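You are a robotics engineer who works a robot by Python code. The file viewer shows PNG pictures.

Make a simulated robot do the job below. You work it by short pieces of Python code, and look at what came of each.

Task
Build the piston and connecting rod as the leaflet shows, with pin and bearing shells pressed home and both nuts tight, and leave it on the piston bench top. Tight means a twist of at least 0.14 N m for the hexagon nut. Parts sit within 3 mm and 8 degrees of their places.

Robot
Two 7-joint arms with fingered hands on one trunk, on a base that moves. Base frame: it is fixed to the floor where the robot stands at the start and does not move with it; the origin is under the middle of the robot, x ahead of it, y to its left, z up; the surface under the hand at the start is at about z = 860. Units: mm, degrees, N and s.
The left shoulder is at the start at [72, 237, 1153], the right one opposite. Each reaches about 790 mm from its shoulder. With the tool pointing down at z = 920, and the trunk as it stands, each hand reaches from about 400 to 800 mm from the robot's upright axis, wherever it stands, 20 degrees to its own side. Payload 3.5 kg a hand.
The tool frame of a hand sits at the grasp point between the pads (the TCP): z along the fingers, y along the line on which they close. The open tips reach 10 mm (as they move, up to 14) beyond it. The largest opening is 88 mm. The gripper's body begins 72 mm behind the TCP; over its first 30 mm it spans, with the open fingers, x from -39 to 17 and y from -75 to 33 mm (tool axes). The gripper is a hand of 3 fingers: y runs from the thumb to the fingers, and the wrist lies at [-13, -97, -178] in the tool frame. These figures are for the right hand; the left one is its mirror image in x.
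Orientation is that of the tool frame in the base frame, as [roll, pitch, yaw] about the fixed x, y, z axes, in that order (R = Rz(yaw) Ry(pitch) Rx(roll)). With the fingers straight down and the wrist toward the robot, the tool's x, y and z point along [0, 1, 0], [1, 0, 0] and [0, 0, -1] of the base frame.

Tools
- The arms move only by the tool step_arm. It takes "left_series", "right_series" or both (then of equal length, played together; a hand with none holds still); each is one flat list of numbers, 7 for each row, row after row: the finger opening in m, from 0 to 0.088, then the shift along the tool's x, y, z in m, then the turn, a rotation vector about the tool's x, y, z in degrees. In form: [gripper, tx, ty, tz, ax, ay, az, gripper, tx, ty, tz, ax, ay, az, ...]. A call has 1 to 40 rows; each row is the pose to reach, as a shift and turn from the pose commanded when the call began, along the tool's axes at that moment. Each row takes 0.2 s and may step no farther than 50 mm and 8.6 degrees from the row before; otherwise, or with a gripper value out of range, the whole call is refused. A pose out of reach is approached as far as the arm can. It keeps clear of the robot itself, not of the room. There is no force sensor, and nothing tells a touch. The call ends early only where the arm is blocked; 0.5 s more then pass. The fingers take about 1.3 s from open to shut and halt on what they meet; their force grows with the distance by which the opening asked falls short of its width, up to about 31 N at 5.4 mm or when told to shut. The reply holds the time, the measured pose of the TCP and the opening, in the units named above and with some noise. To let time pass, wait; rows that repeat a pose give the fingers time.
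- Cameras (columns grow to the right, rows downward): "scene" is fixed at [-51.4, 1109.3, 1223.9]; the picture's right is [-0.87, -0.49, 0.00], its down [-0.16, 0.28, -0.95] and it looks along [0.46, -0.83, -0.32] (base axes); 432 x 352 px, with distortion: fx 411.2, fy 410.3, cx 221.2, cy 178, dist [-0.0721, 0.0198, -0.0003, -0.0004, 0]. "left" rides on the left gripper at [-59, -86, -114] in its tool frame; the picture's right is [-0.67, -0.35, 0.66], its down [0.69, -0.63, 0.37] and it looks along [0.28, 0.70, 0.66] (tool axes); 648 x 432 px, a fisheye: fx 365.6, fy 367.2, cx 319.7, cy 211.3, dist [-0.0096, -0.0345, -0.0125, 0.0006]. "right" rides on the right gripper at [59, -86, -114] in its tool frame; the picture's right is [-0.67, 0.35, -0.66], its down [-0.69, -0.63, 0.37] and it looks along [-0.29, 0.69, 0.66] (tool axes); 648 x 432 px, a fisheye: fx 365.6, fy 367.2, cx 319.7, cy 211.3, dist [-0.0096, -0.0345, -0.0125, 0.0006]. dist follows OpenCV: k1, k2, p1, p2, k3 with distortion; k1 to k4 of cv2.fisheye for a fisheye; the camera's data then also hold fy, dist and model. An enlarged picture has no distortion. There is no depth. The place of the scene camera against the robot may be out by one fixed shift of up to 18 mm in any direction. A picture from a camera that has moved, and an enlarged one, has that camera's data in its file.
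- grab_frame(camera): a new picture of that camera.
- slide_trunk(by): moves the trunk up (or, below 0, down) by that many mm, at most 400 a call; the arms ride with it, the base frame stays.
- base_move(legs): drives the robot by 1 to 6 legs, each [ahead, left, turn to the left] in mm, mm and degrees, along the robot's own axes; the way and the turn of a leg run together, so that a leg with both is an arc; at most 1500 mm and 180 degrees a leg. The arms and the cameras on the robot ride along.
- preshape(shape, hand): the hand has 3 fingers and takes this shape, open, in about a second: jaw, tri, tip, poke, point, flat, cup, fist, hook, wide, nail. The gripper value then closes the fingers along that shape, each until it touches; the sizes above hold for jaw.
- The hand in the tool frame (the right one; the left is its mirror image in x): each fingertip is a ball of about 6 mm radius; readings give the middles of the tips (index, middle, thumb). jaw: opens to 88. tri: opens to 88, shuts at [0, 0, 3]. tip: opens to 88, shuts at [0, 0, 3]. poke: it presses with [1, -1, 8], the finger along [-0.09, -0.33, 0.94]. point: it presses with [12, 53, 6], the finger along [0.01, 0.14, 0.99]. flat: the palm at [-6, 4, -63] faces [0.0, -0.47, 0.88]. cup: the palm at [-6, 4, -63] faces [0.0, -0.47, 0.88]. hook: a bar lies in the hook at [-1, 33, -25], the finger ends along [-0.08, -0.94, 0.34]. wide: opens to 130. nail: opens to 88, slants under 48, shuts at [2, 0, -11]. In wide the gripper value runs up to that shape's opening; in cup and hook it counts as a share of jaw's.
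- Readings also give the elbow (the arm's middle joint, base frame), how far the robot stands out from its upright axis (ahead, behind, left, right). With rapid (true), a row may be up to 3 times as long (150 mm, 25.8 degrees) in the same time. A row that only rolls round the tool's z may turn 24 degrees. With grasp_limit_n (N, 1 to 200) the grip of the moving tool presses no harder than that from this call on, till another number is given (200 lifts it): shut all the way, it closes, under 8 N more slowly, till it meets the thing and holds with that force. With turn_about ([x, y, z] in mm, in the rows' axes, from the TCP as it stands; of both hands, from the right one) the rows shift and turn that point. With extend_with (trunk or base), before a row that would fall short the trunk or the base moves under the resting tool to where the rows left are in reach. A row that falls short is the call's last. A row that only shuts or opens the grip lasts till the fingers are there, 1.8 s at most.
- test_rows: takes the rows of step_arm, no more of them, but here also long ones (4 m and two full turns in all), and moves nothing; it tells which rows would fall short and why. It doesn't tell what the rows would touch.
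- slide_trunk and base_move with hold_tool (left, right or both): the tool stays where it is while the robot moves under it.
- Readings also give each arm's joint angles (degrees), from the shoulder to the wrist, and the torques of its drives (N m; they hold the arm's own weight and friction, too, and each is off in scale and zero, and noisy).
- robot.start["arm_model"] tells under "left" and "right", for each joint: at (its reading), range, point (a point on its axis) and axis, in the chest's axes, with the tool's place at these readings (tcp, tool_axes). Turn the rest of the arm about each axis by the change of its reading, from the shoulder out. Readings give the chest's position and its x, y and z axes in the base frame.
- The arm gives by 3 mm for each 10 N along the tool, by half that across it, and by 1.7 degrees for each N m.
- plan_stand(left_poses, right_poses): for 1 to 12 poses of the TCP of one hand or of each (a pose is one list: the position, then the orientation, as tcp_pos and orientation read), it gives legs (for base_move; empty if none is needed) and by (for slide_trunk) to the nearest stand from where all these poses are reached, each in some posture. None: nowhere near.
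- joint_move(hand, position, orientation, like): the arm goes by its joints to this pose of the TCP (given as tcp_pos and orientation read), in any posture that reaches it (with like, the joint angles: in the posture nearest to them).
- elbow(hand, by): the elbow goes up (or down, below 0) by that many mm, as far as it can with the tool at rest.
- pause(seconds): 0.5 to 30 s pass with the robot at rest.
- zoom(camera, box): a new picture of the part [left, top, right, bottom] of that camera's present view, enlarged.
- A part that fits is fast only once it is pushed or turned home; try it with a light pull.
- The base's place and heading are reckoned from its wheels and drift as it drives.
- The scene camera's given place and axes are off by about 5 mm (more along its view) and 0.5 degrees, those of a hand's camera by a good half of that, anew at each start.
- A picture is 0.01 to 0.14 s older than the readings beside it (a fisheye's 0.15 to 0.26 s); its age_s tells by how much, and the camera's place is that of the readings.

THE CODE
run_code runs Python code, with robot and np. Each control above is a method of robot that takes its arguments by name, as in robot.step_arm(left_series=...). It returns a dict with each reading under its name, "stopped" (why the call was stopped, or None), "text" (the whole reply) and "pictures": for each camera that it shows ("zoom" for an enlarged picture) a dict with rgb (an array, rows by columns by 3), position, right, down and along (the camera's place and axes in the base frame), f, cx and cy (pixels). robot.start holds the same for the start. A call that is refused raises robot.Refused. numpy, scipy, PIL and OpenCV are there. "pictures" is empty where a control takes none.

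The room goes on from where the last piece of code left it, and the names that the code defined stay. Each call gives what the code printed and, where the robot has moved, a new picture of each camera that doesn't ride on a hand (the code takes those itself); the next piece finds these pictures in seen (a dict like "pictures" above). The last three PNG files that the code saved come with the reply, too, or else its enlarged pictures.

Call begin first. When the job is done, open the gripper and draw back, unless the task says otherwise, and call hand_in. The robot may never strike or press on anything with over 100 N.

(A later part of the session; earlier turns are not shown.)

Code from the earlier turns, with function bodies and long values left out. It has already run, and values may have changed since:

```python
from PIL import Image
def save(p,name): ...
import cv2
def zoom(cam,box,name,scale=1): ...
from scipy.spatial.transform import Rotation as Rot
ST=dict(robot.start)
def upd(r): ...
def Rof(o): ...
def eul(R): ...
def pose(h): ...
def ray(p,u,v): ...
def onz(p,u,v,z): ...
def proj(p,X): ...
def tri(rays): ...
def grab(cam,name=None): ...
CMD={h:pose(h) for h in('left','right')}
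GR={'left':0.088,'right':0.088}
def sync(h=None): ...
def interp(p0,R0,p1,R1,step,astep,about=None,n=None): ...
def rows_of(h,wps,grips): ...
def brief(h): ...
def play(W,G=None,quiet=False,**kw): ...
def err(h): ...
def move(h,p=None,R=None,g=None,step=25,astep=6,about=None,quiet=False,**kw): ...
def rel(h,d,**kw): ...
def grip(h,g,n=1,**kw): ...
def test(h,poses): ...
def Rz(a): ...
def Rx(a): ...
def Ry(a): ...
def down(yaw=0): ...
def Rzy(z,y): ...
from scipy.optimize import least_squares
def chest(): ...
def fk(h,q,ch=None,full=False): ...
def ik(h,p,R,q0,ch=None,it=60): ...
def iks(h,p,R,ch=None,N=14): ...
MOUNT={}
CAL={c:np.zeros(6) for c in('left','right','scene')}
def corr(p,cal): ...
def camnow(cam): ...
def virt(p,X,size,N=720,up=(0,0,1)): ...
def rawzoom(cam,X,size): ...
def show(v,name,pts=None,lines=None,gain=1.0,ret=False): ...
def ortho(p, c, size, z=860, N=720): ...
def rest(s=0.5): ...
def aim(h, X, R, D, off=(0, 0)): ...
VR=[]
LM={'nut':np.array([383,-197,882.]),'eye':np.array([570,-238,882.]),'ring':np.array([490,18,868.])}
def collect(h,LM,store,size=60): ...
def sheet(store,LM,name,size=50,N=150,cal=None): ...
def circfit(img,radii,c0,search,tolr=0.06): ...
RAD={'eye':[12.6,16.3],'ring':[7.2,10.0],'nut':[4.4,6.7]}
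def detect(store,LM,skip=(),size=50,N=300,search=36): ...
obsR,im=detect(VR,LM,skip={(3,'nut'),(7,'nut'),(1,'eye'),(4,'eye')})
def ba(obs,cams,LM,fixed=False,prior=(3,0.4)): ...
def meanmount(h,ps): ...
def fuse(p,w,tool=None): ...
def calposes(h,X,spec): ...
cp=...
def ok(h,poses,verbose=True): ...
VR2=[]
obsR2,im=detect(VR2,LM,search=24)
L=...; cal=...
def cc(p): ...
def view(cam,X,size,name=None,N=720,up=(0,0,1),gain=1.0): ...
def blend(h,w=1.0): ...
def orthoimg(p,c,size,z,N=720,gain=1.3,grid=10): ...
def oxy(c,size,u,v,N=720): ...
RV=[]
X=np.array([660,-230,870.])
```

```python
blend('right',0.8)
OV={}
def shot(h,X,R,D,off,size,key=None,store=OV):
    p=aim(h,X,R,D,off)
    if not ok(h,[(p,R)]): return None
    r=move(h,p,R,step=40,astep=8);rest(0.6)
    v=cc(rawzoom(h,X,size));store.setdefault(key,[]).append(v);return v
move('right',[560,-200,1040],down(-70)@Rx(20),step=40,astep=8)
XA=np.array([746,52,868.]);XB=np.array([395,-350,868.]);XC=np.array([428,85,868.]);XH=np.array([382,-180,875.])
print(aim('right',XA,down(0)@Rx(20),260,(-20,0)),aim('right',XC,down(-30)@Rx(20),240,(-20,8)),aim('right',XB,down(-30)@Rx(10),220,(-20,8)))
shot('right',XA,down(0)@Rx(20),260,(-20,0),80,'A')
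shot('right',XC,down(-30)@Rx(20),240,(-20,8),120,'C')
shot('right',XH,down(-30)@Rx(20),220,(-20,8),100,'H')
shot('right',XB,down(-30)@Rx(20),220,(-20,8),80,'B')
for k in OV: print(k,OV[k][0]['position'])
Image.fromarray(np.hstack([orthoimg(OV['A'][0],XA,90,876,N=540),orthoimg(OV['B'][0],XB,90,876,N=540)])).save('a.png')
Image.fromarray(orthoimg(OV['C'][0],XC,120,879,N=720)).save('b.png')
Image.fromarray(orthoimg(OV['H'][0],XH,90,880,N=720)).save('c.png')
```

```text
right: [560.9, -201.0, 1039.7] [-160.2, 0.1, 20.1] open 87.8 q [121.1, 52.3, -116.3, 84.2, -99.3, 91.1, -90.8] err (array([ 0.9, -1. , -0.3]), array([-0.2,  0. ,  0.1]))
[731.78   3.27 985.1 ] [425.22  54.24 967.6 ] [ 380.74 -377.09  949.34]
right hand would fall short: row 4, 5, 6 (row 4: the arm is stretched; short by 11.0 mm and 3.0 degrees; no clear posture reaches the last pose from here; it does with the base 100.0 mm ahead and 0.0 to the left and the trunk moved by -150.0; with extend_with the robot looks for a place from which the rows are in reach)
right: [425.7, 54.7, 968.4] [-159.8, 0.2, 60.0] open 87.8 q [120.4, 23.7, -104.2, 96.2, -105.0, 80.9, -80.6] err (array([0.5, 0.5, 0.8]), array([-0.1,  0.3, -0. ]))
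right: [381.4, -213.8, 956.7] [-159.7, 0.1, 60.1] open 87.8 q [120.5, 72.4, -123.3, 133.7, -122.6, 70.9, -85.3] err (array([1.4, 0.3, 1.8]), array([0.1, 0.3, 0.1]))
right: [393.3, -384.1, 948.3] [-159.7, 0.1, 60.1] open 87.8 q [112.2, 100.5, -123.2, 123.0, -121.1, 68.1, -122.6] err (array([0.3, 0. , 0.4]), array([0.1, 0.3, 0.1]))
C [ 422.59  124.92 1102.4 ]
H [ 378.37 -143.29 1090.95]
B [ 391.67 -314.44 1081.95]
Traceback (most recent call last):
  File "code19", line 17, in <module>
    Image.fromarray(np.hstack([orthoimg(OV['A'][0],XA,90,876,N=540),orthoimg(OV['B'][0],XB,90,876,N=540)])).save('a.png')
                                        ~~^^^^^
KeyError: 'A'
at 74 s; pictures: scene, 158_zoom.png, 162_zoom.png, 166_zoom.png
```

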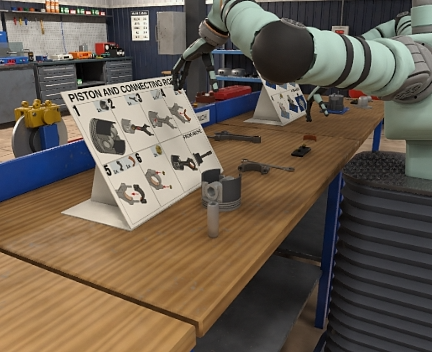

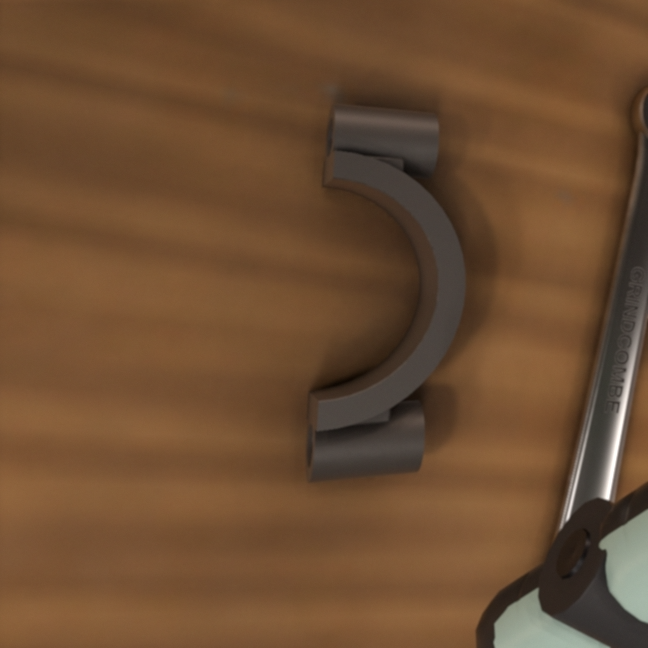

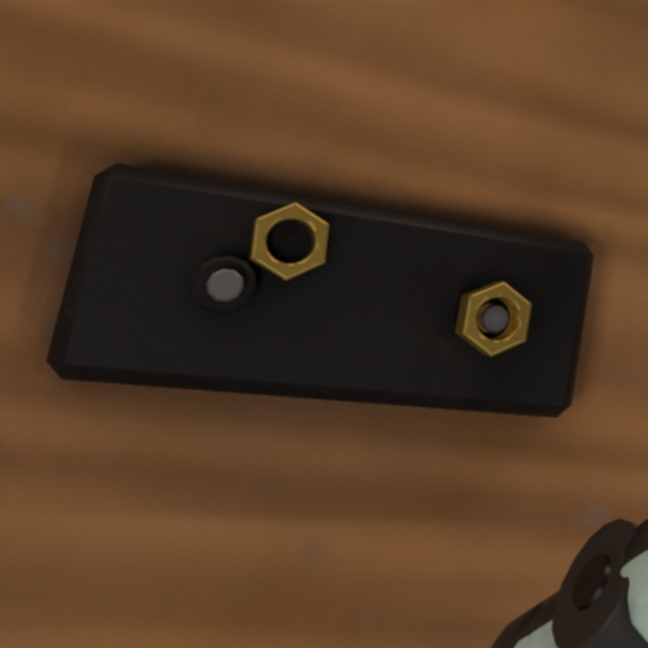

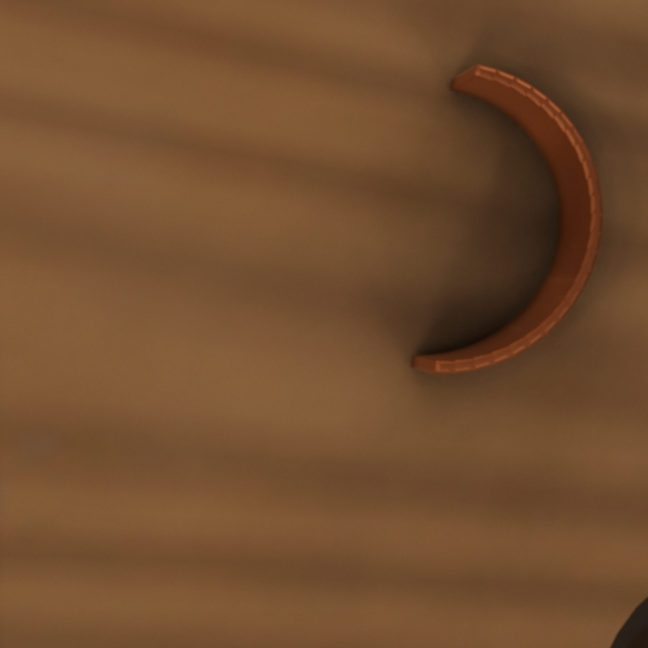

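```python
XB=np.array([408,-368,868.])
shot('right',XB,down(-70)@Ry(-25),220,(-22,8),80,'B')
move('right',[430,-260,1000],down(-40),step=40,astep=8)
shot('right',XH,down(-70)@Ry(-25),220,(-22,8),100,'H')
for k in OV: print(k,[p['position'] for p in OV[k]])
Image.fromarray(np.hstack([orthoimg(OV['B'][i],XB,80,877,N=560) for i in(0,1)])).save('a.png')
Image.fromarray(orthoimg(OV['C'][0],XC,120,879,N=720)).save('b.png')
Image.fromarray(np.hstack([orthoimg(OV['H'][i],XH,90,877,N=630) for i in(0,1)])).save('c.png')
```

```text
right: [409.0, -358.7, 958.7] [-179.8, 25.1, 20.1] open 87.8 q [115.3, 67.5, -126.2, 113.3, -130.3, 111.9, -94.2] err (array([2. , 0.3, 0. ]), array([0.1, 0.2, 0. ]))
right: [429.9, -260.7, 1000.8] [179.8, 0.1, 50.3] open 87.8 q [119.1, 75.5, -116.1, 134.4, -144.3, 95.1, -83.6] err (array([-0.1, -0.7,  0.8]), array([-0.2, -0.1,  0.3]))
right: [381.4, -170.3, 966.5] [180.0, 25.1, 19.9] open 87.8 q [115.2, 40.8, -111.5, 109.9, -116.5, 121.8, -78.6] err (array([0.4, 0.7, 0.8]), array([-0. ,  0.1, -0.1]))
C [array([ 422.59,  124.92, 1102.4 ])]
H [array([ 378.37, -143.29, 1090.95]), array([ 449.68,  -58.74, 1043.77])]
B [array([ 391.67, -314.44, 1081.95]), array([ 476.31, -247.15, 1036.6 ])]
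at 80 s; pictures: scene, a.png, b.png, c.png
```

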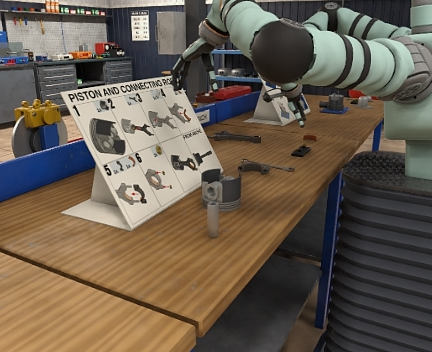

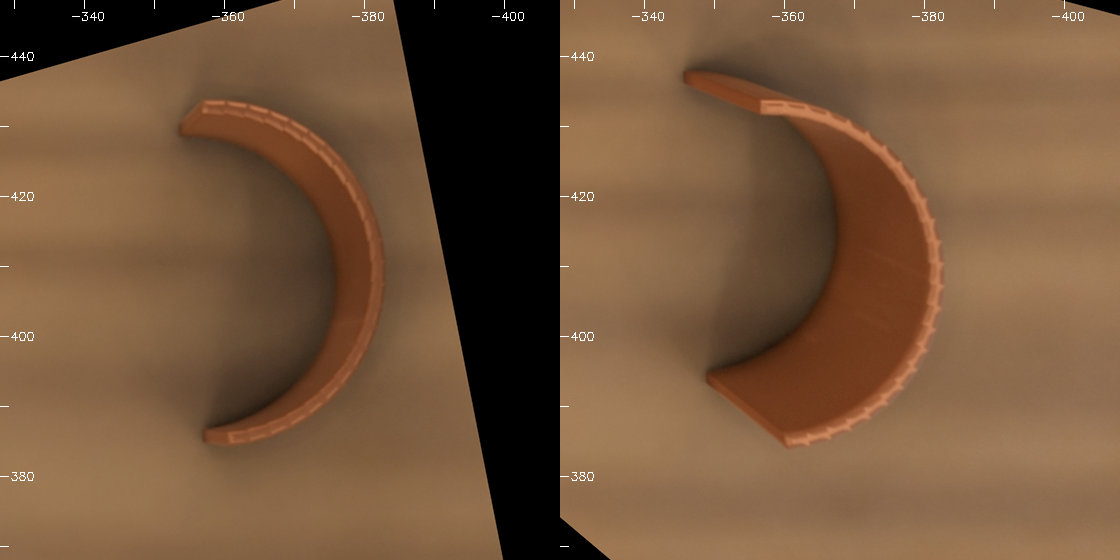

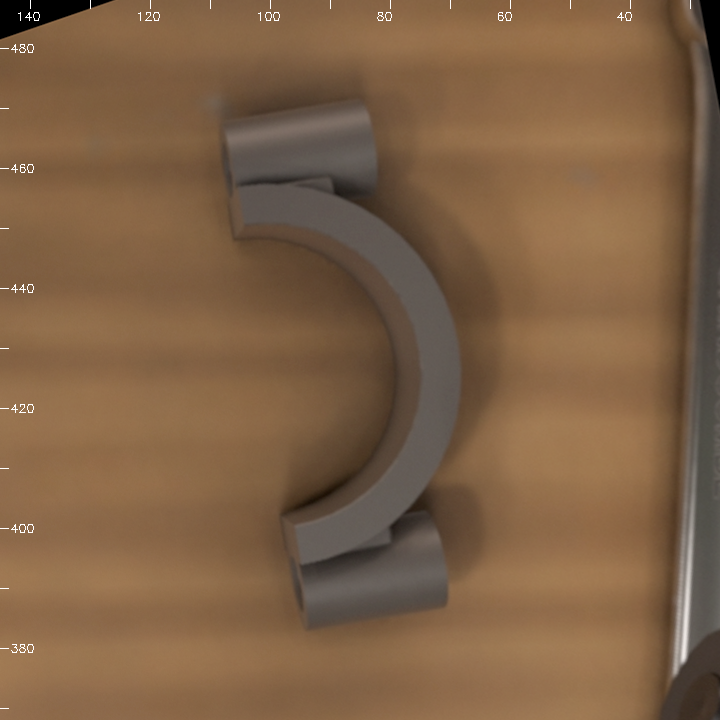

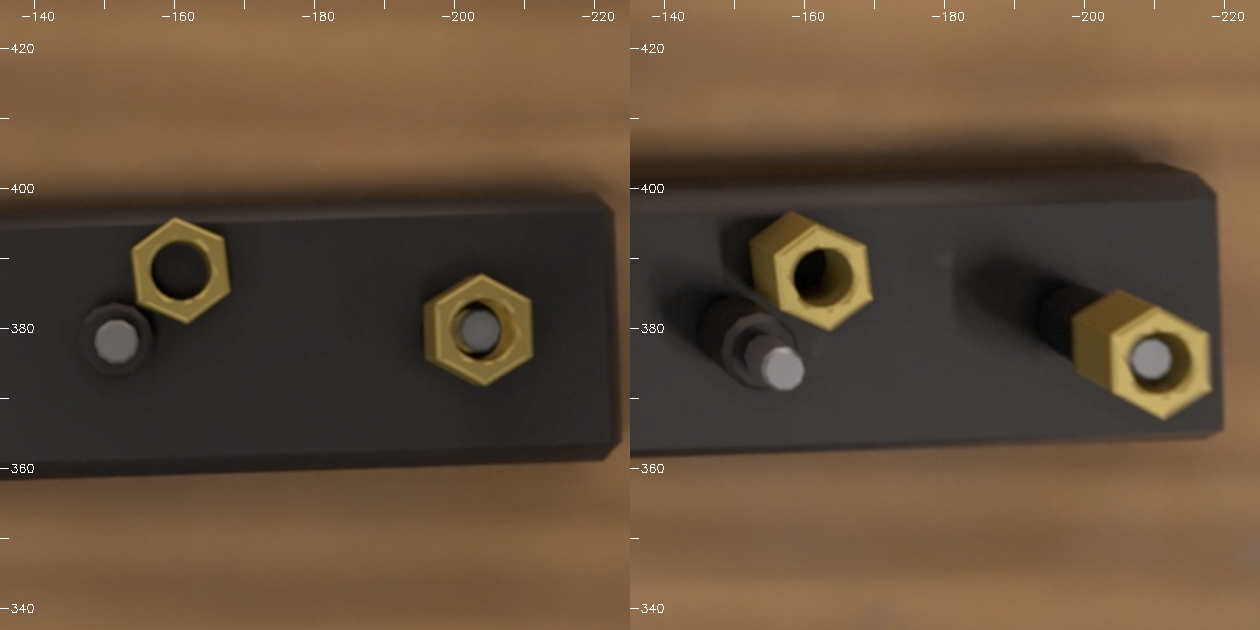

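```python
ZT=859.0
move('right',[420,-330,1050],down(0),step=40,astep=8)
move('right',[380,-480,1120],down(0),step=40,astep=8)
sync('left')
print(ST['text'])
cpl=calposes('left',LM['eye'],[(-40,0,0),(-70,0,0),(-100,0,0),(-130,0,0),(-100,25,0),(-70,0,30),(-70,0,-30),(-40,-25,0),(-40,30,0),(-10,0,-30),(-10,0,25),(20,0,0),(50,10,0),(80,20,0)])
q=np.array(ST['left_joint angles'])
for p,R in cpl:
    q,e=ik('left',p,R,q);pts=fk('left',q,None,True)[2];print(p,np.round(q),round(e,3),np.round(pts[3]),np.round(pts[5]))
```

```text
right: [420.5, -329.7, 1050.7] [180.0, -0.2, 90.0] open 87.8 q [126.0, 108.2, -118.9, 134.1, -126.0, 63.7, -140.3] err (array([0.5, 0.3, 0.7]), array([ 0.2, -0. ,  0. ]))
right: [392.3, -433.8, 1098.7] [180.0, -0.2, 90.0] open 87.8 q [97.6, 124.7, -85.6, 124.7, -102.7, 63.7, -172.6] err (array([ 12.3,  46.2, -21.3]), array([ 0.2, -0. , -0. ]))
t: 84.5
left_tcp_pos: [479.5, 301.1, 1114.2]
left_orientation: [-179.9, 0.0, 90.1]
left_opening: 87.6
left_shape: jaw
left_fingertips: [[-4.3, 49.6, 2.7], [9.1, 49.6, 3.2], [0.7, -50.2, 0.7]]
left_joint angles: [62.4, 85.7, -30.5, 118.9, 106.7, -99.1, 79.7]
left_joint torques: [7.73, 7.4, 5.22, 0.22, -0.4, -0.03, -0.1]
left_elbow: [190.9, 508.1, 1206.0]
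right_tcp_pos: [392.3, -433.8, 1098.7]
right_orientation: [180.0, -0.2, 90.0]
right_opening: 87.8
right_shape: jaw
right_fingertips: [[5.1, 48.9, 1.9], [-8.8, 50.0, 2.8], [-0.4, -50.6, 1.0]]
right_joint angles: [97.6, 124.7, -85.6, 124.7, -102.7, 63.7, -172.6]
right_joint torques: [3.52, 1.11, 5.51, -1.37, -0.18, -0.22, 0.04]
right_elbow: [15.0, -519.5, 1274.7]
right hand out of reach, approached as far as the arm can: row 4 (row 4: joint 7 at its end (1 is at the shoulder); short by 18.0 mm and 0.0 degrees)
right joints allow a turn about the tool's z of: [350.0, 0.0]
trunk travel left (down, up): [-246.0, 209.0]
robot x, y, heading: [2.4, -2.0, -0.1]
stands out: [544.0, 230.0, 577.0, 589.0]
chest position: [7.6, -1.5, 1168.9]
chest axes: [[0.9929, 0.0, -0.1188], [0.0, 1.0, 0.0004], [0.1188, -0.0004, 0.9929]]
[ 581.8  -226.49  941.85] [ 96. -12. -65.  23.  83. -58.  32.] 0.047 [ 311.   58. 1142.] [ 508. -149. 1114.]
[ 586.25 -232.85  941.85] [ 89.  -9. -50.  27.  89. -65.  -7.] 0.242 [ 320.   81. 1117.] [ 524. -120. 1095.]
[ 586.93 -240.58  941.85] [ 85. -11. -31.  28.  88. -83. -33.] 0.416 [ 317.   82. 1106.] [ 532. -108. 1098.]
[ 583.64 -247.62  941.85] [  86.  -13.   -7.   28.   75. -104.  -50.] 0.582 [ 319.   80. 1117.] [ 552.  -88. 1135.]
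[ 582.52 -265.55  936.23] [ 90. -16. -23.  28.  57. -96. -14.] 0.651 [ 307.   57. 1128.] [ 509. -146. 1146.]
[ 556.17 -243.79  941.31] [ 94.  -9. -73.  42.  64. -56.  17.] 0.0 [ 320.   75. 1132.] [ 450. -179. 1102.]
[ 612.55 -223.27  926.31] [ 90. -13. -27.   4. 104. -80. -17.] 0.621 [ 315.   69. 1130.] [ 558.  -64. 1053.]
[ 562.37 -210.19  936.23] [ 64.  -3. -46.  68.  27. -55.  47.] 0.0 [ 303.  149. 1011.] [ 446.  -96. 1056.]
[ 604.78 -245.77  933.81] [ 90. -12. -41.  30.  63. -95.  45.] 0.629 [ 316.   72. 1126.] [ 512. -138. 1129.]
[ 579.62 -195.64  926.31] [ 79.   4. -59.  55.  61. -56.  83.] 0.0 [ 341.  158. 1080.] [ 502.  -80. 1074.]
[ 570.11 -249.56  942.57] [101. -13. -69.  27.  60. -97.  84.] 0.847 [ 306.   49. 1161.] [ 480. -180. 1145.]
[ 567.02 -223.88  941.85] [ 98. -14. -62.  27.  63. -98. 117.] 0.548 [ 305.   49. 1151.] [ 479. -179. 1138.]
[ 567.36 -220.35  940.94] [  97.  -13.  -49.   27.   64. -116.  147.] 0.581 [ 308.   52. 1153.] [ 491. -170. 1159.]
[ 560.95 -215.16  938.23] [  94.  -15.  -33.   27.   63. -124.  170.] 0.496 [ 307.   53. 1143.] [ 500. -159. 1161.]
at 85 s; pictures: scene
```

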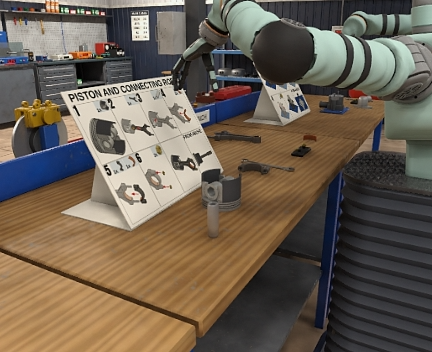

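```python
def play(W,G=None,quiet=False,**kw):
    n=len(next(iter(W.values())))
    G=G or {}
    G={h:(G[h] if h in G else [GR[h]]*n) for h in W}
    for i in range(0,n,40):
        args={h+'_series':rows_of(h,W[h][i:i+40],G[h][i:i+40]) for h in W}
        r=upd(robot.step_arm(**args,**kw))
        for h in W:
            CMD[h]=W[h][i:i+40][-1]; GR[h]=G[h][i:i+40][-1]
        extra=[l for l in r['text'].split('\n') if l.split(':')[0] not in robot.start and 'allow a turn' not in l]
        if extra: print('NOTE',extra)
        if r['stopped'] or 'out of reach' in r['text']:
            print('STOPPED',r['stopped']); r['stopped']=r['stopped'] or 'short'
            for h in W: print(brief(h),'err',err(h)); sync(h)
            return r
    if not quiet:
        for h in W: print(brief(h),'err',err(h))
    return r
sync('right')
cpl=calposes('left',LM['ring'],[(-30,0,0),(-60,0,0),(-90,20,0),(-120,20,20),(-60,0,30),(-40,-25,0),(-30,30,0),(-10,0,-30),(0,0,25),(20,-15,0),(50,0,0),(80,20,0),(110,10,-15)])
q=np.array(ST['left_joint angles'])
for p,R in cpl:
    q,e=ik('left',p,R,q);pts=fk('left',q,None,True)[2];print(p,np.round(q),round(e,3),np.round(pts[3]),np.round(pts[5]),np.round(p+R@MOUNT['left']['t']))
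```

```text
[499.91  28.87 928.7 ] [ 66.  40. -58. 108.  70. -86.  72.] 0.0 [ 322.  355. 1074.] [ 422.   88. 1107.] [ 397.   21. 1042.]
[505.4   23.38 928.7 ] [ 67.  42. -57.  98.  88. -70.  25.] 0.0 [ 323.  361. 1085.] [ 468.  114. 1107.] [ 413.   68. 1042.]
[507.41  -4.64 925.08] [ 80.  26. -62.  74. 111. -95.  -1.] 0.0 [ 359.  263. 1112.] [ 520.   26. 1125.] [ 450.   37. 1061.]
[476.33   0.87 926.5 ] [ 73.  34. -60.  98. 101. -87. -31.] 0.0 [ 342.  318. 1092.] [ 450.   53. 1121.] [ 421.   91. 1037.]
[477.68   7.38 928.16] [ 64.  35. -62. 116.  55. -91.  45.] 0.0 [ 320.  334. 1050.] [ 362.   52. 1089.] [343.  28. 997.]
[482.63  43.67 923.08] [ 42.  45. -47. 120.  39. -56.  53.] 0.0 [ 238.  412. 1001.] [ 366.  158. 1043.] [350.  80. 989.]
[525.89  13.87 920.66] [  83.   24.  -65.   68.  106. -103.   60.] 0.0 [ 362.  251. 1123.] [ 537.   22. 1123.] [ 482.  -28. 1061.]
[499.87  58.22 913.16] [ 52.  49. -50. 110.  65. -62.  85.] 0.0 [ 267.  415. 1043.] [ 422.  173. 1061.] [ 417.   79. 1040.]
[492.41   4.12 929.42] [ 104.   21.  -98.   92.   95. -109.  125.] 0.0 [ 366.  201. 1213.] [ 396.  -60. 1096.] [ 407.  -96. 1007.]
[472.69  24.66 926.66] [  96.   28.  -96.  111.   84. -124.  170.] 0.016 [ 368.  253. 1183.] [ 337.  -11. 1073.] [ 387.  -68. 1014.]
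[480.92  25.52 928.7 ] [ 123.   17. -121.   93.  118.  -85.  169.] 0.0 [ 338.  160. 1300.] [ 409.  -40. 1107.] [ 470.  -77. 1042.]
[481.2   38.69 925.08] [ 122.   24. -124.   89.  137.  -72.  170.] 0.001 [ 343.  199. 1306.] [ 463.   11. 1125.] [ 531.  -12. 1061.]
[460.99  14.44 921.95] [ 140.   -8. -145.   81.  162.  -69.  170.] 0.567 [ 264.   36. 1313.] [ 416.  -89. 1103.] [ 507.  -35. 1059.]
at 85 s; pictures: none, as the robot has not moved
```

```python
move('left',[470,60,1080],down(-30),step=40,astep=8)
VL=[]
for p,R in cpl[:12]:
    if not ok('left',[(p,R)]): continue
    r=move('left',p,R,step=30,astep=8,quiet=True);print(err('left'),ST['left_joint angles'],ST['left_elbow'])
    if r['stopped']: break
    blend('left',0.3)
    collect('left',LM,VL)
obsL,im=detect(VL,LM,search=36);Image.fromarray(im).save('a.png')
```

```text
left: [469.3, 61.0, 1082.6] [-180.0, -0.2, 60.1] open 87.6 q [79.3, 50.1, -46.4, 118.0, 98.6, -104.2, 82.0] err (array([-0.7,  1. ,  2.6]), array([ 0.2, -0.1,  0.1]))
(array([-0.4,  0.6,  2.7]), array([-0. , -0. ,  0.2])) [62.7, 37.8, -53.1, 108.3, 70.1, -90.5, 71.3] [317.7, 352.0, 1057.7]
(array([-0.4,  0.4,  2. ]), array([ 0.1, -0.2, -0. ])) [62.5, 38.3, -49.5, 99.2, 87.0, -77.4, 25.9] [313.5, 356.8, 1059.1]
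(array([0.3, 1.2, 1.7]), array([ 0. ,  0. , -0.3])) [78.2, 24.8, -58.4, 75.3, 110.2, -98.2, 1.0] [360.1, 264.5, 1103.3]
(array([-0.4,  0.5,  0.2]), array([ 0.2, -0.1, -0. ])) [68.5, 31.6, -54.1, 98.6, 100.2, -94.2, -28.8] [337.3, 316.4, 1067.3]
(array([-1.4, -0.6,  1. ]), array([-0.4, -0. ,  0.1])) [54.6, 28.7, -51.8, 116.4, 53.1, -98.6, 38.3] [299.2, 322.8, 1001.4]
(array([-0.1, -0.8,  0.4]), array([ 0. , -0.3, -0. ])) [33.6, 36.1, -36.2, 120.7, 43.3, -63.4, 41.1] [211.1, 385.8, 954.3]
(array([-0.8, -0.1,  0.6]), array([ 0.2,  0.3, -0.1])) [74.8, 18.7, -49.0, 68.5, 98.7, -117.2, 64.1] [349.8, 238.3, 1082.1]
(array([ 0.5, -0.4,  0.3]), array([-0.1, -0.2,  0.1])) [38.3, 34.0, -29.9, 110.4, 65.9, -80.3, 74.9] [234.5, 371.4, 961.1]
(array([ 0.8, -0.1, -1.1]), array([0.2, 0.1, 0.1])) [66.3, 10.6, -54.9, 92.2, 80.8, -158.8, 124.0] [322.8, 214.0, 1025.0]
(array([-0.9,  0.4, -0.3]), array([-0.1, -0.3, -0.1])) [55.2, 17.2, -56.4, 111.2, 65.5, -157.7, 150.8] [296.4, 264.0, 986.0]
left hand would fall short: row 3 (row 3: the arm would meet the robot's body; short by 3.0 mm and 10.0 degrees; another posture of the arm reaches the last pose; with extend_with the robot looks for a place from which the rows are in reach)
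left hand would fall short: row 3, 4, 5, 6 (row 3: the arm would meet the robot's body; short by 2.0 mm and 7.0 degrees; another posture of the arm reaches the last pose; with extend_with the robot looks for a place from which the rows are in reach)
at 111 s; pictures: scene, a.png
```

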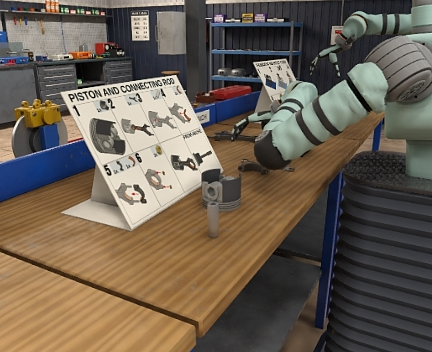

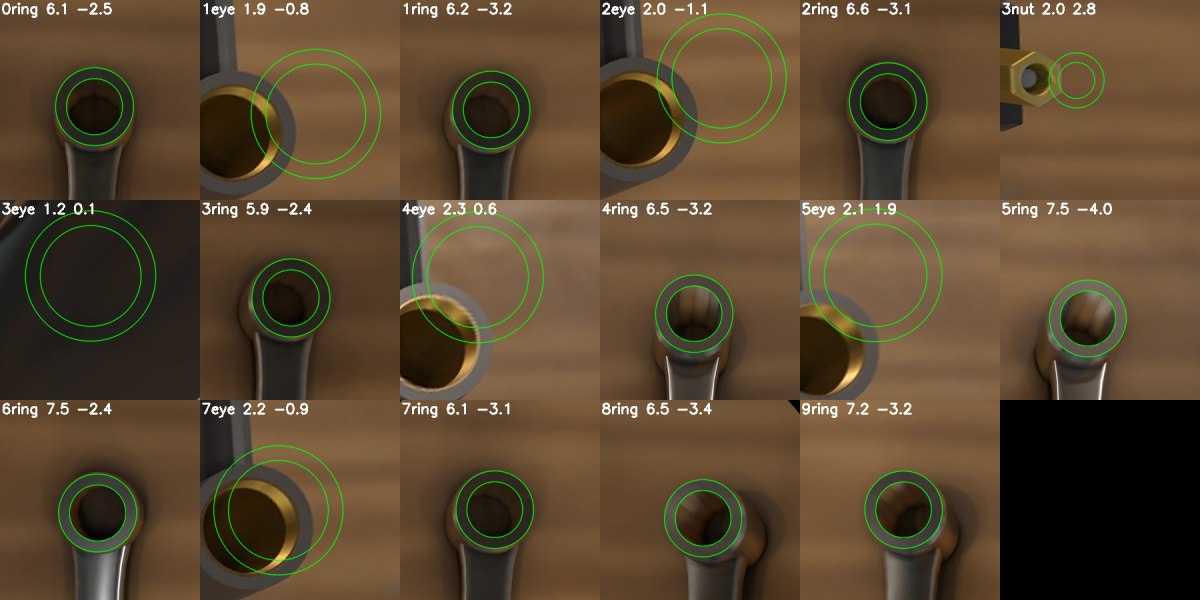

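```python
move('left',[480,40,1020],down(-20),step=30,astep=8)
r=upd(robot.elbow(hand='left',by=150));print(ST['left_elbow'],brief('left'))
meanmount('left',[d['ring'] for d in VL])
F=lambda obs:[(o[0],o[1],fuse(o[2],0.5))+o[3:] for o in obs]
cal,L=ba(F([o for o in obsL if o[1]=='ring']+obsR+obsR2),['left','right'],LM,prior=(4,0.5))
CAL.update(cal);LM.update(L)
obsL,im=detect(VL,LM,skip={(3,'eye')},search=45);Image.fromarray(im).save('a.png')
```

```text
left: [478.4, 39.6, 1019.8] [-179.9, -0.1, 69.7] open 87.6 q [66.0, 34.6, -40.7, 116.1, 86.2, -121.0, 93.4] err (array([-1.6, -0.4, -0.2]), array([ 0.1,  0.1, -0.3]))
[335.7, 364.9, 1224.5] left: [479.7, 38.3, 1019.6] [180.0, -0.1, 69.8] open 87.6 q [94.9, 51.9, -76.7, 117.2, 84.9, -83.8, 96.7]
[ -58.94  -85.6  -113.9 ] [0.72 1.06 0.66]
{'left': array([-1.55, -1.41,  0.31,  0.06, -0.06,  0.02]), 'right': array([-0.04, -2.47,  2.46, -0.31,  0.12, -0.12])} {'eye': array([ 572.2 , -237.99,  881.72]), 'nut': array([ 380.36, -198.92,  889.44]), 'ring': array([492.34,  16.21, 868.39])}
res [0.6  0.42 0.66 0.08 0.61 0.34 0.61 0.4  0.57 0.47 0.51 0.36 0.39 0.33 0.38 0.8  0.29 0.76 1.23 1.33 0.9  1.56 0.1  0.14 0.08 0.16 0.75 0.1  0.41 0.8  0.55
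 0.49 0.46 0.11 0.43 0.61 0.34 0.98 0.34]
sd [1.97 1.82 3.82 0.47 0.47 0.5  0.38 0.33 0.39 0.06 0.06 0.07 0.15 0.15 0.3 ]
at 113 s; pictures: scene, a.png
```

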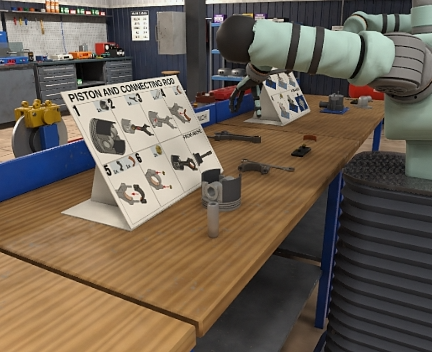

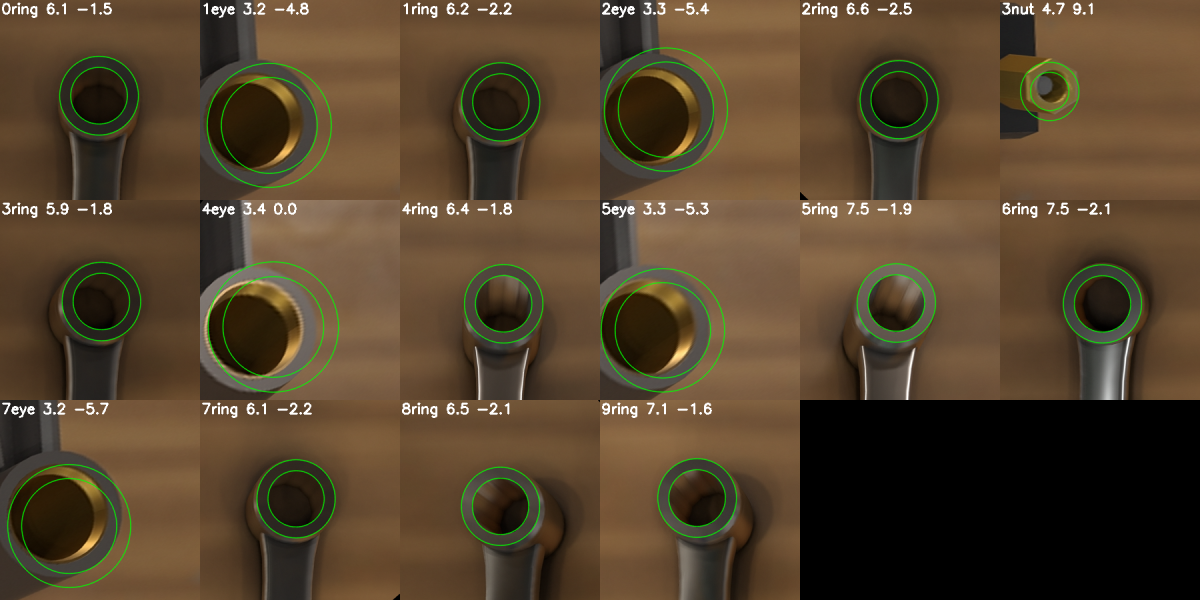

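```python
def corr(p,cal):
    q=dict(p);Rc=np.stack([p['right'],p['down'],p['along']],1)
    U,_,Vt=np.linalg.svd(Rc);Rc=U@Vt
    q['position']=np.array(p['position'])+Rc@cal[:3]
    R2=Rc@Rot.from_rotvec(np.radians(cal[3:6])).as_matrix()
    q['right'],q['down'],q['along']=R2.T
    k=1+cal[6]/100;q['f']=p['f']*k
    if 'fy' in p: q['fy']=p['fy']*k
    return q
for c in CAL: CAL[c]=np.r_[CAL[c][:6],0]
def detect(store,LM,skip=(),size=50,N=300,search=36,off={}):
    obs=[];tiles={}
    for i,d in enumerate(store):
        for k,p in d.items():
            if (i,k) in skip: continue
            X=LM[k]+off.get(k,0);img,H=ortho(cc(p),X,size,X[2],N);s=N/size
            x,score=circfit(img,[r*s for r in RAD[k]],((N-1)/2,)*2,search)
            r=RAD[k][1]*s*(1+x[2]/100)
            P=np.array([[x[0],x[1],1],[x[0]+r,x[1],1],[x[0]-r,x[1],1],[x[0],x[1]+r,1],[x[0],x[1]-r,1]])@H.T;P=P[:,:2]/P[:,2:]
            obs.append((i,k,fuse(p,0.5),P,score,x[2]))
            img=img.copy()
            for r in RAD[k]: cv2.circle(img,(int(x[0]*16),int(x[1]*16)),int(r*s*(1+x[2]/100)*16),(0,255,0),1,cv2.LINE_AA,4)
            cv2.putText(img,f'{i}{k} {score:.1f} {x[2]:.1f}',(2,20),0,0.7,(255,255,255),2)
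            tiles[(i,k)]=cv2.resize(img,(200,200),interpolation=cv2.INTER_AREA)
    T=list(tiles.values());T+=[np.zeros_like(T[0])]*(-len(T)%6)
    return obs,np.vstack([np.hstack(T[i:i+6]) for i in range(0,len(T),6)])
def ba(obs,cams,LM,prior=(3,0.4,3),useR=1):
    ks=sorted({o[1] for o in obs});n=7
    def un(x): return {c:x[n*i:n*i+n] for i,c in enumerate(cams)},{k:x[n*len(cams)+4*i:n*len(cams)+4*i+4] for i,k in enumerate(ks)}
    def f(x):
        cal,L=un(x);r=[]
        for o in obs:
            p=corr(o[2],cal.get(o[2]['cam'],CAL[o[2]['cam']]));oo,d=ray(p,*o[3][0]);X=L[o[1]];e=X[:3]-oo
            sd=np.hypot(0.35,np.linalg.norm(e)*0.001)
            Q=[onz(p,*uv,X[2]) for uv in o[3][1:]];rr=(np.linalg.norm(Q[0]-Q[1])+np.linalg.norm(Q[2]-Q[3]))/4
            r+=list((e-d*(e@d))/sd)+[(rr/X[3]-1)/0.006*useR*(o[1]!='nut')]
        for c in cams: r+=list(cal[c][:3]/prior[0])+list(cal[c][3:6]/prior[1])+[cal[c][6]/prior[2]]
        for k in ks: r.append((L[k][3]-RAD[k][1])/2)
        return np.array(r)
    x0=np.r_[np.concatenate([CAL[c] for c in cams]),np.concatenate([np.r_[LM[k],RAD[k][1]] for k in ks])]
    s=least_squares(f,x0,loss='soft_l1');cal,L=un(s.x);E=s.fun[:4*len(obs)].reshape(-1,4)
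    print(cal,L,'cost',s.cost);print('res',np.round(np.linalg.norm(E[:,:3],axis=1),1));print('rad',np.round(E[:,3],1))
    print('sd',np.sqrt(np.diag(np.linalg.pinv(s.jac.T@s.jac)))[:n*len(cams)])
    return cal,{k:v[:3] for k,v in L.items()}
obsL,im=detect(VL,LM,skip={(3,'eye')},search=30,off={'eye':np.array([-4,12,0]),'nut':np.array([2,13,0])});Image.fromarray(im).save('a.png')
obsR,_=detect(VR,LM,skip={(3,'nut'),(7,'nut'),(1,'eye'),(4,'eye')},search=18)
obsR2,_=detect(VR2,LM,search=12)
cal,L=ba(obsL+obsR+obsR2,['left','right'],LM)
```

```text
{'left': array([-3.04, -2.71, -4.73,  0.06, -0.23, -0.08, -0.74]), 'right': array([-0.05, -2.13,  2.65, -0.27,  0.11, -0.08,  0.  ])} {'eye': array([ 572.13, -238.  ,  881.65,   16.45]), 'nut': array([ 379.55, -200.9 ,  886.73,    6.7 ]), 'ring': array([492.33,  16.23, 868.5 ,  10.13])} cost 41.56017716959114
res [1.5 0.9 1.  2.2 1.5 0.6 0.3 1.9 1.5 0.4 1.  1.3 0.9 1.  1.4 1.2 1.  0.9 1.  0.5 0.6 1.4 0.7 1.5 2.5 2.9 1.6 3.3 0.7 0.1 0.2 0.4 1.6 0.3 0.8 1.8 1.1 1.8 1.4
 0.2 1.2 1.8 0.9 2.5 0.8]
rad [ 0.7 -0.2 -0.1  0.4 -0.5 -0.  -0.2  1.   0.7 -0.7  0.  -0.1 -0.4 -0.3 -0.3  0.4 -0.6  0.1 -0.1  1.3  0.7 -1.1 -0.1 -0.  -0.4 -0.  -0.8 -0.6 -0.   0.2  0.2
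 -1.1  0.1  0.8  0.5  0.7 -0.7  0.  -0.2 -1.  -0.8  1.   0.9  0.2  0.8]
sd [0.58 0.7  1.5  0.17 0.1  0.1  0.65 0.46 0.42 1.   0.08 0.08 0.09 0.39]
at 113 s; pictures: a.png
```

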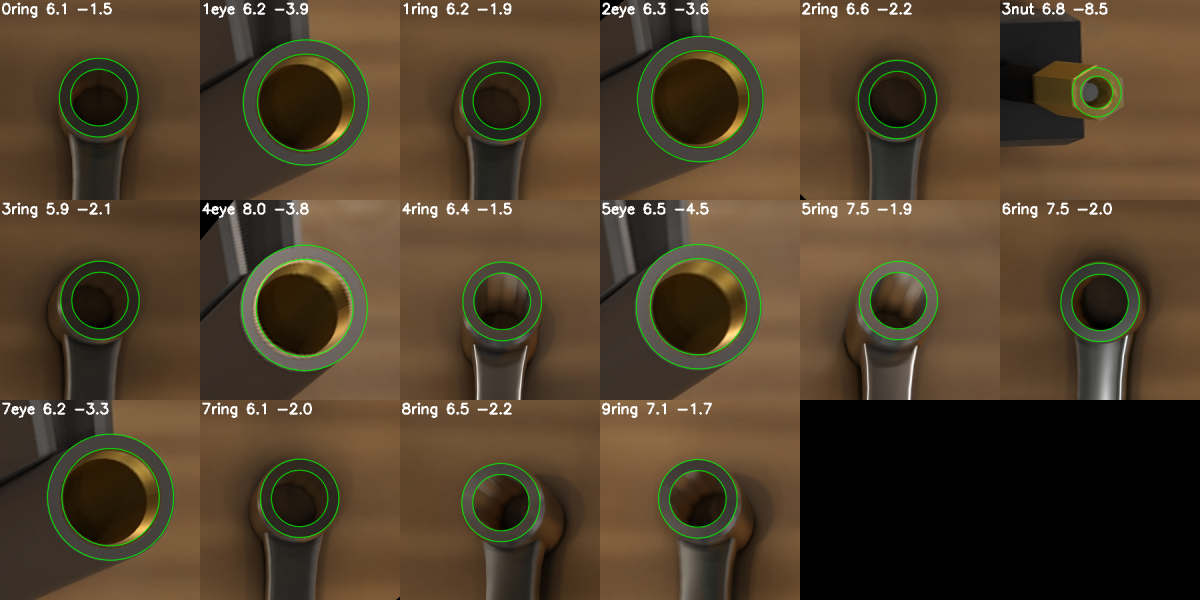

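```python
cal,L=ba(obsL+obsR+obsR2,['left','right'],LM,prior=(4,0.4,0.05))
CAL.update(cal);LM.update(L)
sync('left')
XP=np.array([378,335,895.]);XN=np.array([315,489,890.])
move('left',[430,200,1090],down(-20),step=40,astep=8)
for R,X,D,off in [(down(0)@Rx(20),XP,250,(20,8)),(down(-50),XP,260,(22,8)),(down(30),XN,250,(22,8))]:
    p=aim('left',X,R,D,off);q,e=ik('left',p,R,ST['left_joint angles']);pts=fk('left',q,None,True)[2]
    print(p,np.round(q),round(e,3),np.round(pts[3]),np.round(pts[5]),'finger',p+R@[0,56,5],'cam',p+R@MOUNT['left']['t'])
```

```text
{'left': array([-2.97, -2.31, -6.35,  0.17, -0.24, -0.06, -0.  ]), 'right': array([-0.01, -2.14,  2.63, -0.28,  0.1 , -0.07, -0.  ])} {'eye': array([ 572.13, -238.  ,  881.66,   16.44]), 'nut': array([ 379.43, -201.12,  886.46,    6.7 ]), 'ring': array([492.31,  16.26, 868.51,  10.14])} cost 41.25850372245362
res [1.4 0.9 1.  2.  1.6 0.6 0.2 2.  1.5 0.4 1.  1.3 1.1 0.9 1.5 1.  1.  0.9 1.  0.4 0.5 1.5 0.7 1.5 2.4 3.  1.6 3.4 0.7 0.1 0.2 0.4 1.7 0.3 0.8 1.8 1.1 1.7 1.4
 0.2 1.2 1.8 0.9 2.5 0.8]
rad [ 0.8 -0.4  0.  -0.1 -0.5 -0.  -0.2  0.7  0.8 -0.4  0.4 -0.1 -0.4 -0.1 -0.2  0.6 -0.5 -0.  -0.2  1.3  0.6 -1.1 -0.2 -0.  -0.6 -0.  -0.8 -0.7 -0.   0.2  0.
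 -1.1 -0.1  0.8  0.5  0.7 -0.6  0.1 -0.2 -1.  -0.7  1.1  1.   0.2  0.9]
sd [0.56 0.57 0.58 0.12 0.1  0.09 0.05 0.46 0.42 0.51 0.07 0.07 0.09 0.05]
left: [428.8, 201.5, 1090.1] [-180.0, 0.3, 70.1] open 87.6 q [92.0, 89.3, -67.1, 133.2, 101.9, -75.3, 73.4] err (array([-1.2,  1.5,  0.1]), array([-0.3,  0.1,  0.1]))
[ 390.44  361.81 1004.91] [ 71. 104. -66. 124. 112. -77.  63.] 0.0 [ 119.  522. 1255.] [ 360.  374. 1205.] finger [441.36 361.81 981.06] cam [ 348.96  302.88 1141.22]
[ 386.41  375.35 1014.66] [ 78. 115. -84. 119. 143. -50. -33.] 0.0 [  66.  522. 1273.] [ 334.  458. 1193.] finger [ 422.41  332.45 1009.66] cam [ 286.24  403.04 1128.56]
[ 279.92  507.31 1000.68] [ 60. 143. -85. 138.  71. -35.  78.] 0.0 [ -49.  464. 1338.] [ 190.  470. 1179.] finger [328.41 535.31 995.68] cam [ 235.25  413.47 1114.58]
at 115 s; pictures: scene
```

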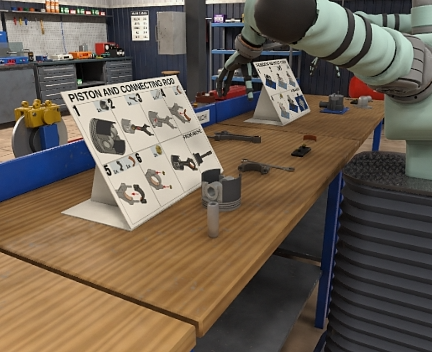

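```python
shot('left',XP,down(0)@Rx(20),250,(20,8),130,'P')
shot('left',XP,down(-70)@Rx(-15),260,(22,8),130,'P')
print([p['position'] for p in OV['P']],ST['left_elbow'])
Image.fromarray(orthoimg(OV['P'][0],XP,120,905,N=840)).save('a.png')
v=virt(OV['P'][1],XP,130,840);show(v,'b.png',gain=1.3)
vs=view('scene',XP,130,'c.png',N=840,gain=1.3)
```

```text
left: [388.8, 363.7, 1004.9] [-159.9, 0.1, 90.2] open 87.6 q [78.6, 105.3, -74.5, 124.4, 112.2, -76.2, 61.8] err (array([-1.6,  1.9, -0. ]), array([-0.1,  0.1,  0.2]))
left: [388.4, 402.1, 1004.9] [164.6, 0.2, 20.2] open 87.6 q [7.7, 63.8, 22.8, 99.3, 148.4, -109.9, -22.3] err (array([-1. ,  3.8,  0.9]), array([-0.4,  0.1,  0.2]))
[array([ 348.82,  303.59, 1148.38]), array([ 292.17,  489.24, 1098.14])] [84.3, 514.9, 1042.2]
at 122 s; pictures: scene, a.png, b.png, c.png
```

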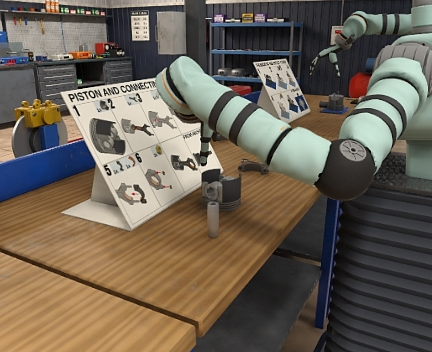

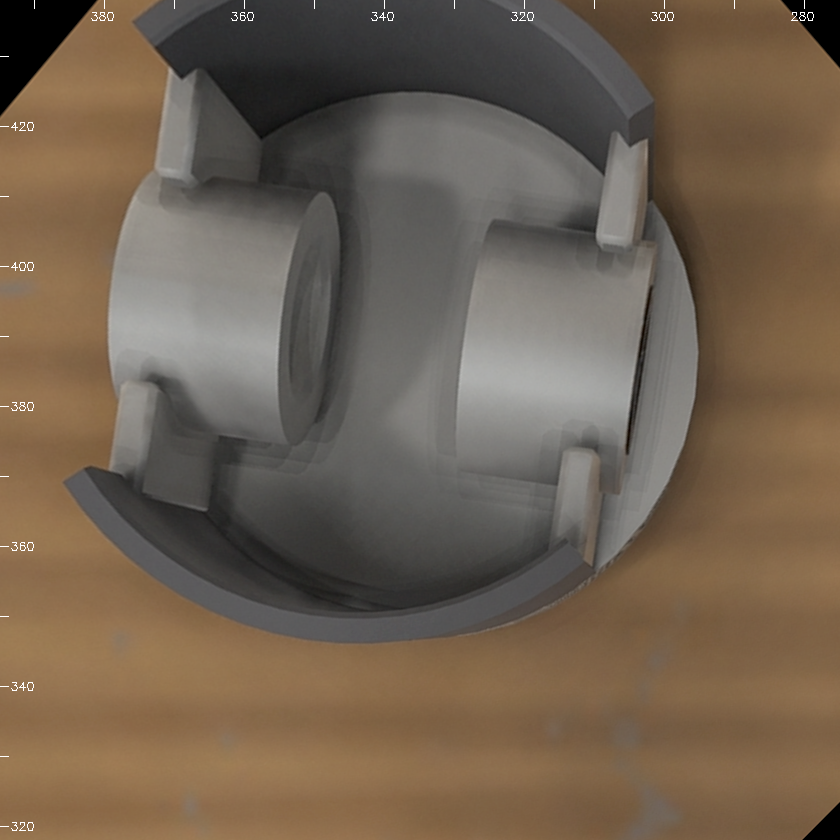

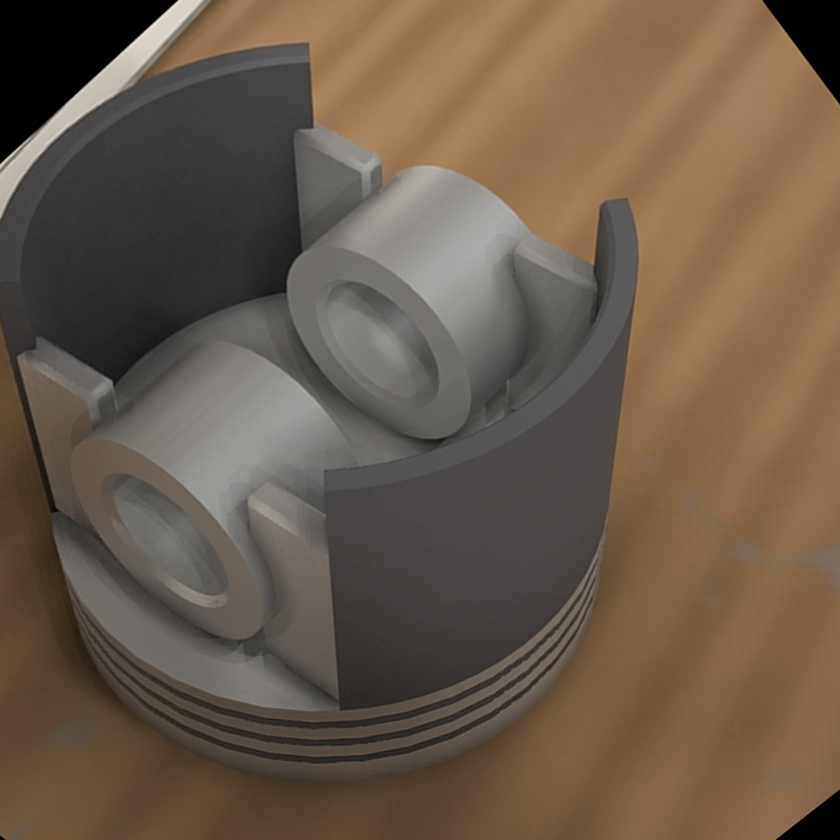

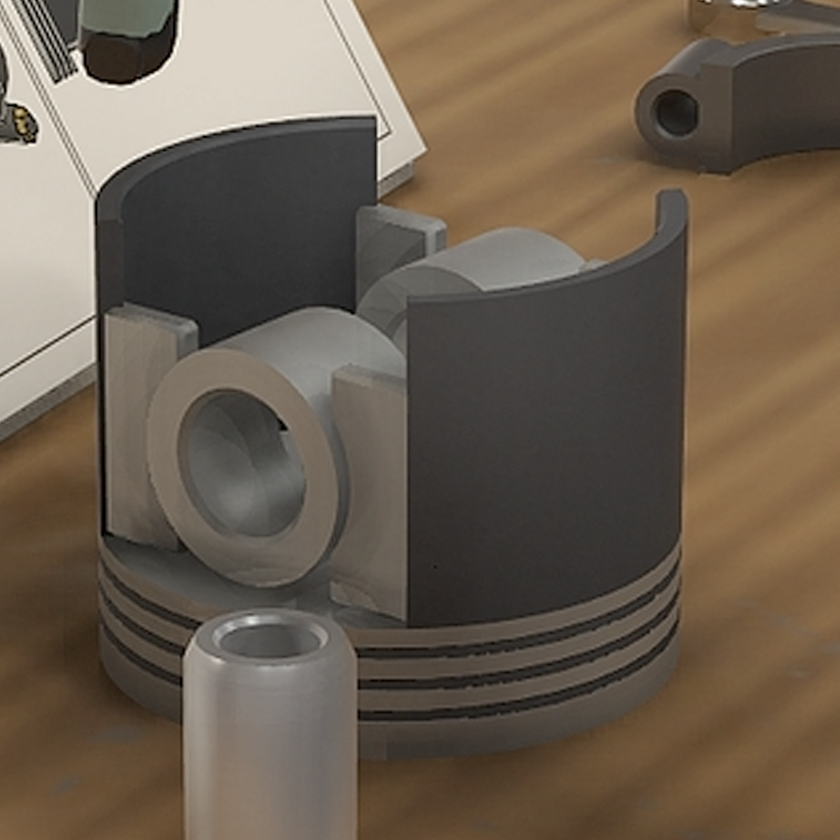

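```python
def oray(p,c,size,z,u,v,N=720):
    X=np.r_[oxy(c,size,u,v,N),z];o=np.array(p['position']);d=X-o;return o,d/np.linalg.norm(d)
p0=OV['P'][0]
A={}
for k,a,b in [('A2',(654,103),(308,43)),('A3',(64,482),(325,489)),('A4',(594,567),(626,199))]:
    A[k],e=tri([oray(p0,XP,120,905,*a,840),ray(v,*b)]);print(k,A[k],e)
zt=np.mean([a[2] for a in A.values()])
def atz(r,z): o,d=r;return o+d*(z-o[2])/d[2]
C4=np.array([atz(oray(p0,XP,120,905,*a,840),zt) for a in[(133,21),(654,103),(64,482),(594,567)]]);print(C4,C4.mean(0),np.linalg.norm(C4-C4.mean(0),axis=1))
ax=(C4[0]-C4[1]+C4[2]-C4[3]);ax/=np.linalg.norm(ax);print(ax,np.degrees(np.arctan2(ax[1],ax[0])))
PC=C4.mean(0)
# boss faces
def onplane(r,X,n): o,d=r;return o+d*((X-o)@n)/(d@n)
for s in(35,36,37,38): print(s,onplane(ray(v,166,540),PC+ax*s,ax),onplane(ray(vs,243,467),PC+ax*s,ax))
for s in(-11,-12,-13): print(s,onplane(ray(v,379,341),PC+ax*s,ax))
vs2=view('scene',[315,489,895],110,'a.png',N=700,gain=1.3)
for h in('left',):
    print(proj(camnow(h),[[315,489,930],[315,489,860]]))
```

```text
A2 [415.92 301.9  930.5 ] [0.5109192508724015, 0.5109192508726468]
A3 [367.33 377.38 930.36] [0.39497755351449954, 0.3949775535144287]
A4 [356.97 309.7  929.59] [0.9042756032189355, 0.9042756032189755]
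[[426.03 368.45 930.15]
 [415.53 301.72 930.15]
 [366.98 377.29 930.15]
 [356.09 309.4  930.15]] [391.16 339.22 930.15] [45.51 44.72 45.1  46.03]
[0.16 0.99 0.  ] 80.97139315913249
35 [398.95 373.42 895.11] [385.74 375.52 899.19]
36 [397.85 374.6  897.19] [385.07 376.63 899.68]
37 [396.76 375.79 899.27] [384.4  377.75 900.17]
38 [395.67 376.98 901.35] [383.74 378.87 900.67]
-11 [388.9  328.44 901.01]
-12 [389.57 327.32 899.64]
-13 [390.24 326.2  898.26]
[[577.43 452.88]
 [590.   445.88]]
at 122 s; pictures: a.png
```

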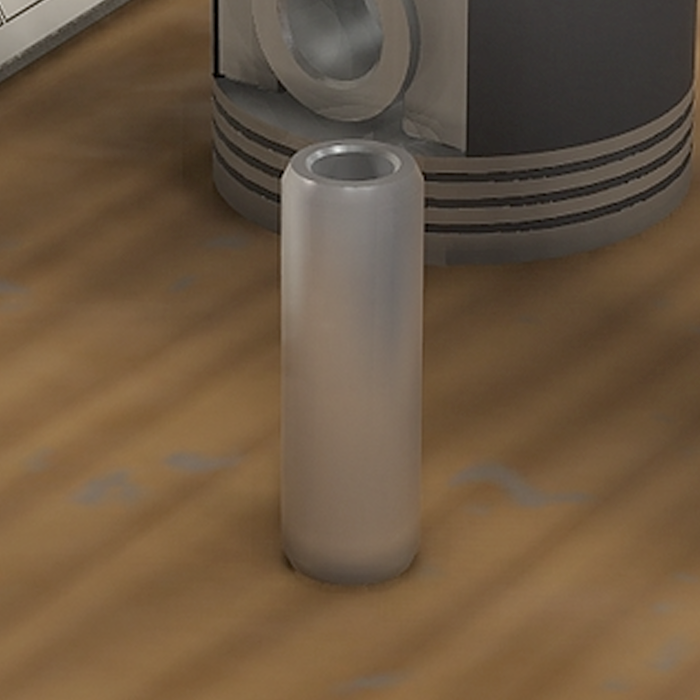

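```python
move('left',[380,380,1060],down(-20),step=40,astep=8)
SV={};tl=[]
for k,X in list(LM.items())+[('shB1',[432.8,-356.7,877]),('A3',C4[2]),('A2',C4[1])]:
    SV[k]=view('scene',X,80,N=400);tl.append(show(SV[k],None,pts=[X],gain=1.3,ret=True))
Image.fromarray(np.vstack([np.hstack(tl[:3]),np.hstack(tl[3:])])).save('a.png');print(list(SV))
```

```text
left: [379.7, 382.0, 1060.1] [179.9, 0.2, 70.4] open 87.6 q [-6.6, 81.1, 33.6, 125.9, 114.3, -89.3, 37.9] err (array([-0.3,  2. ,  0.1]), array([-0.2, -0. ,  0.4]))
['nut', 'eye', 'ring', 'shB1', 'A3', 'A2']
at 123 s; pictures: scene, a.png
```

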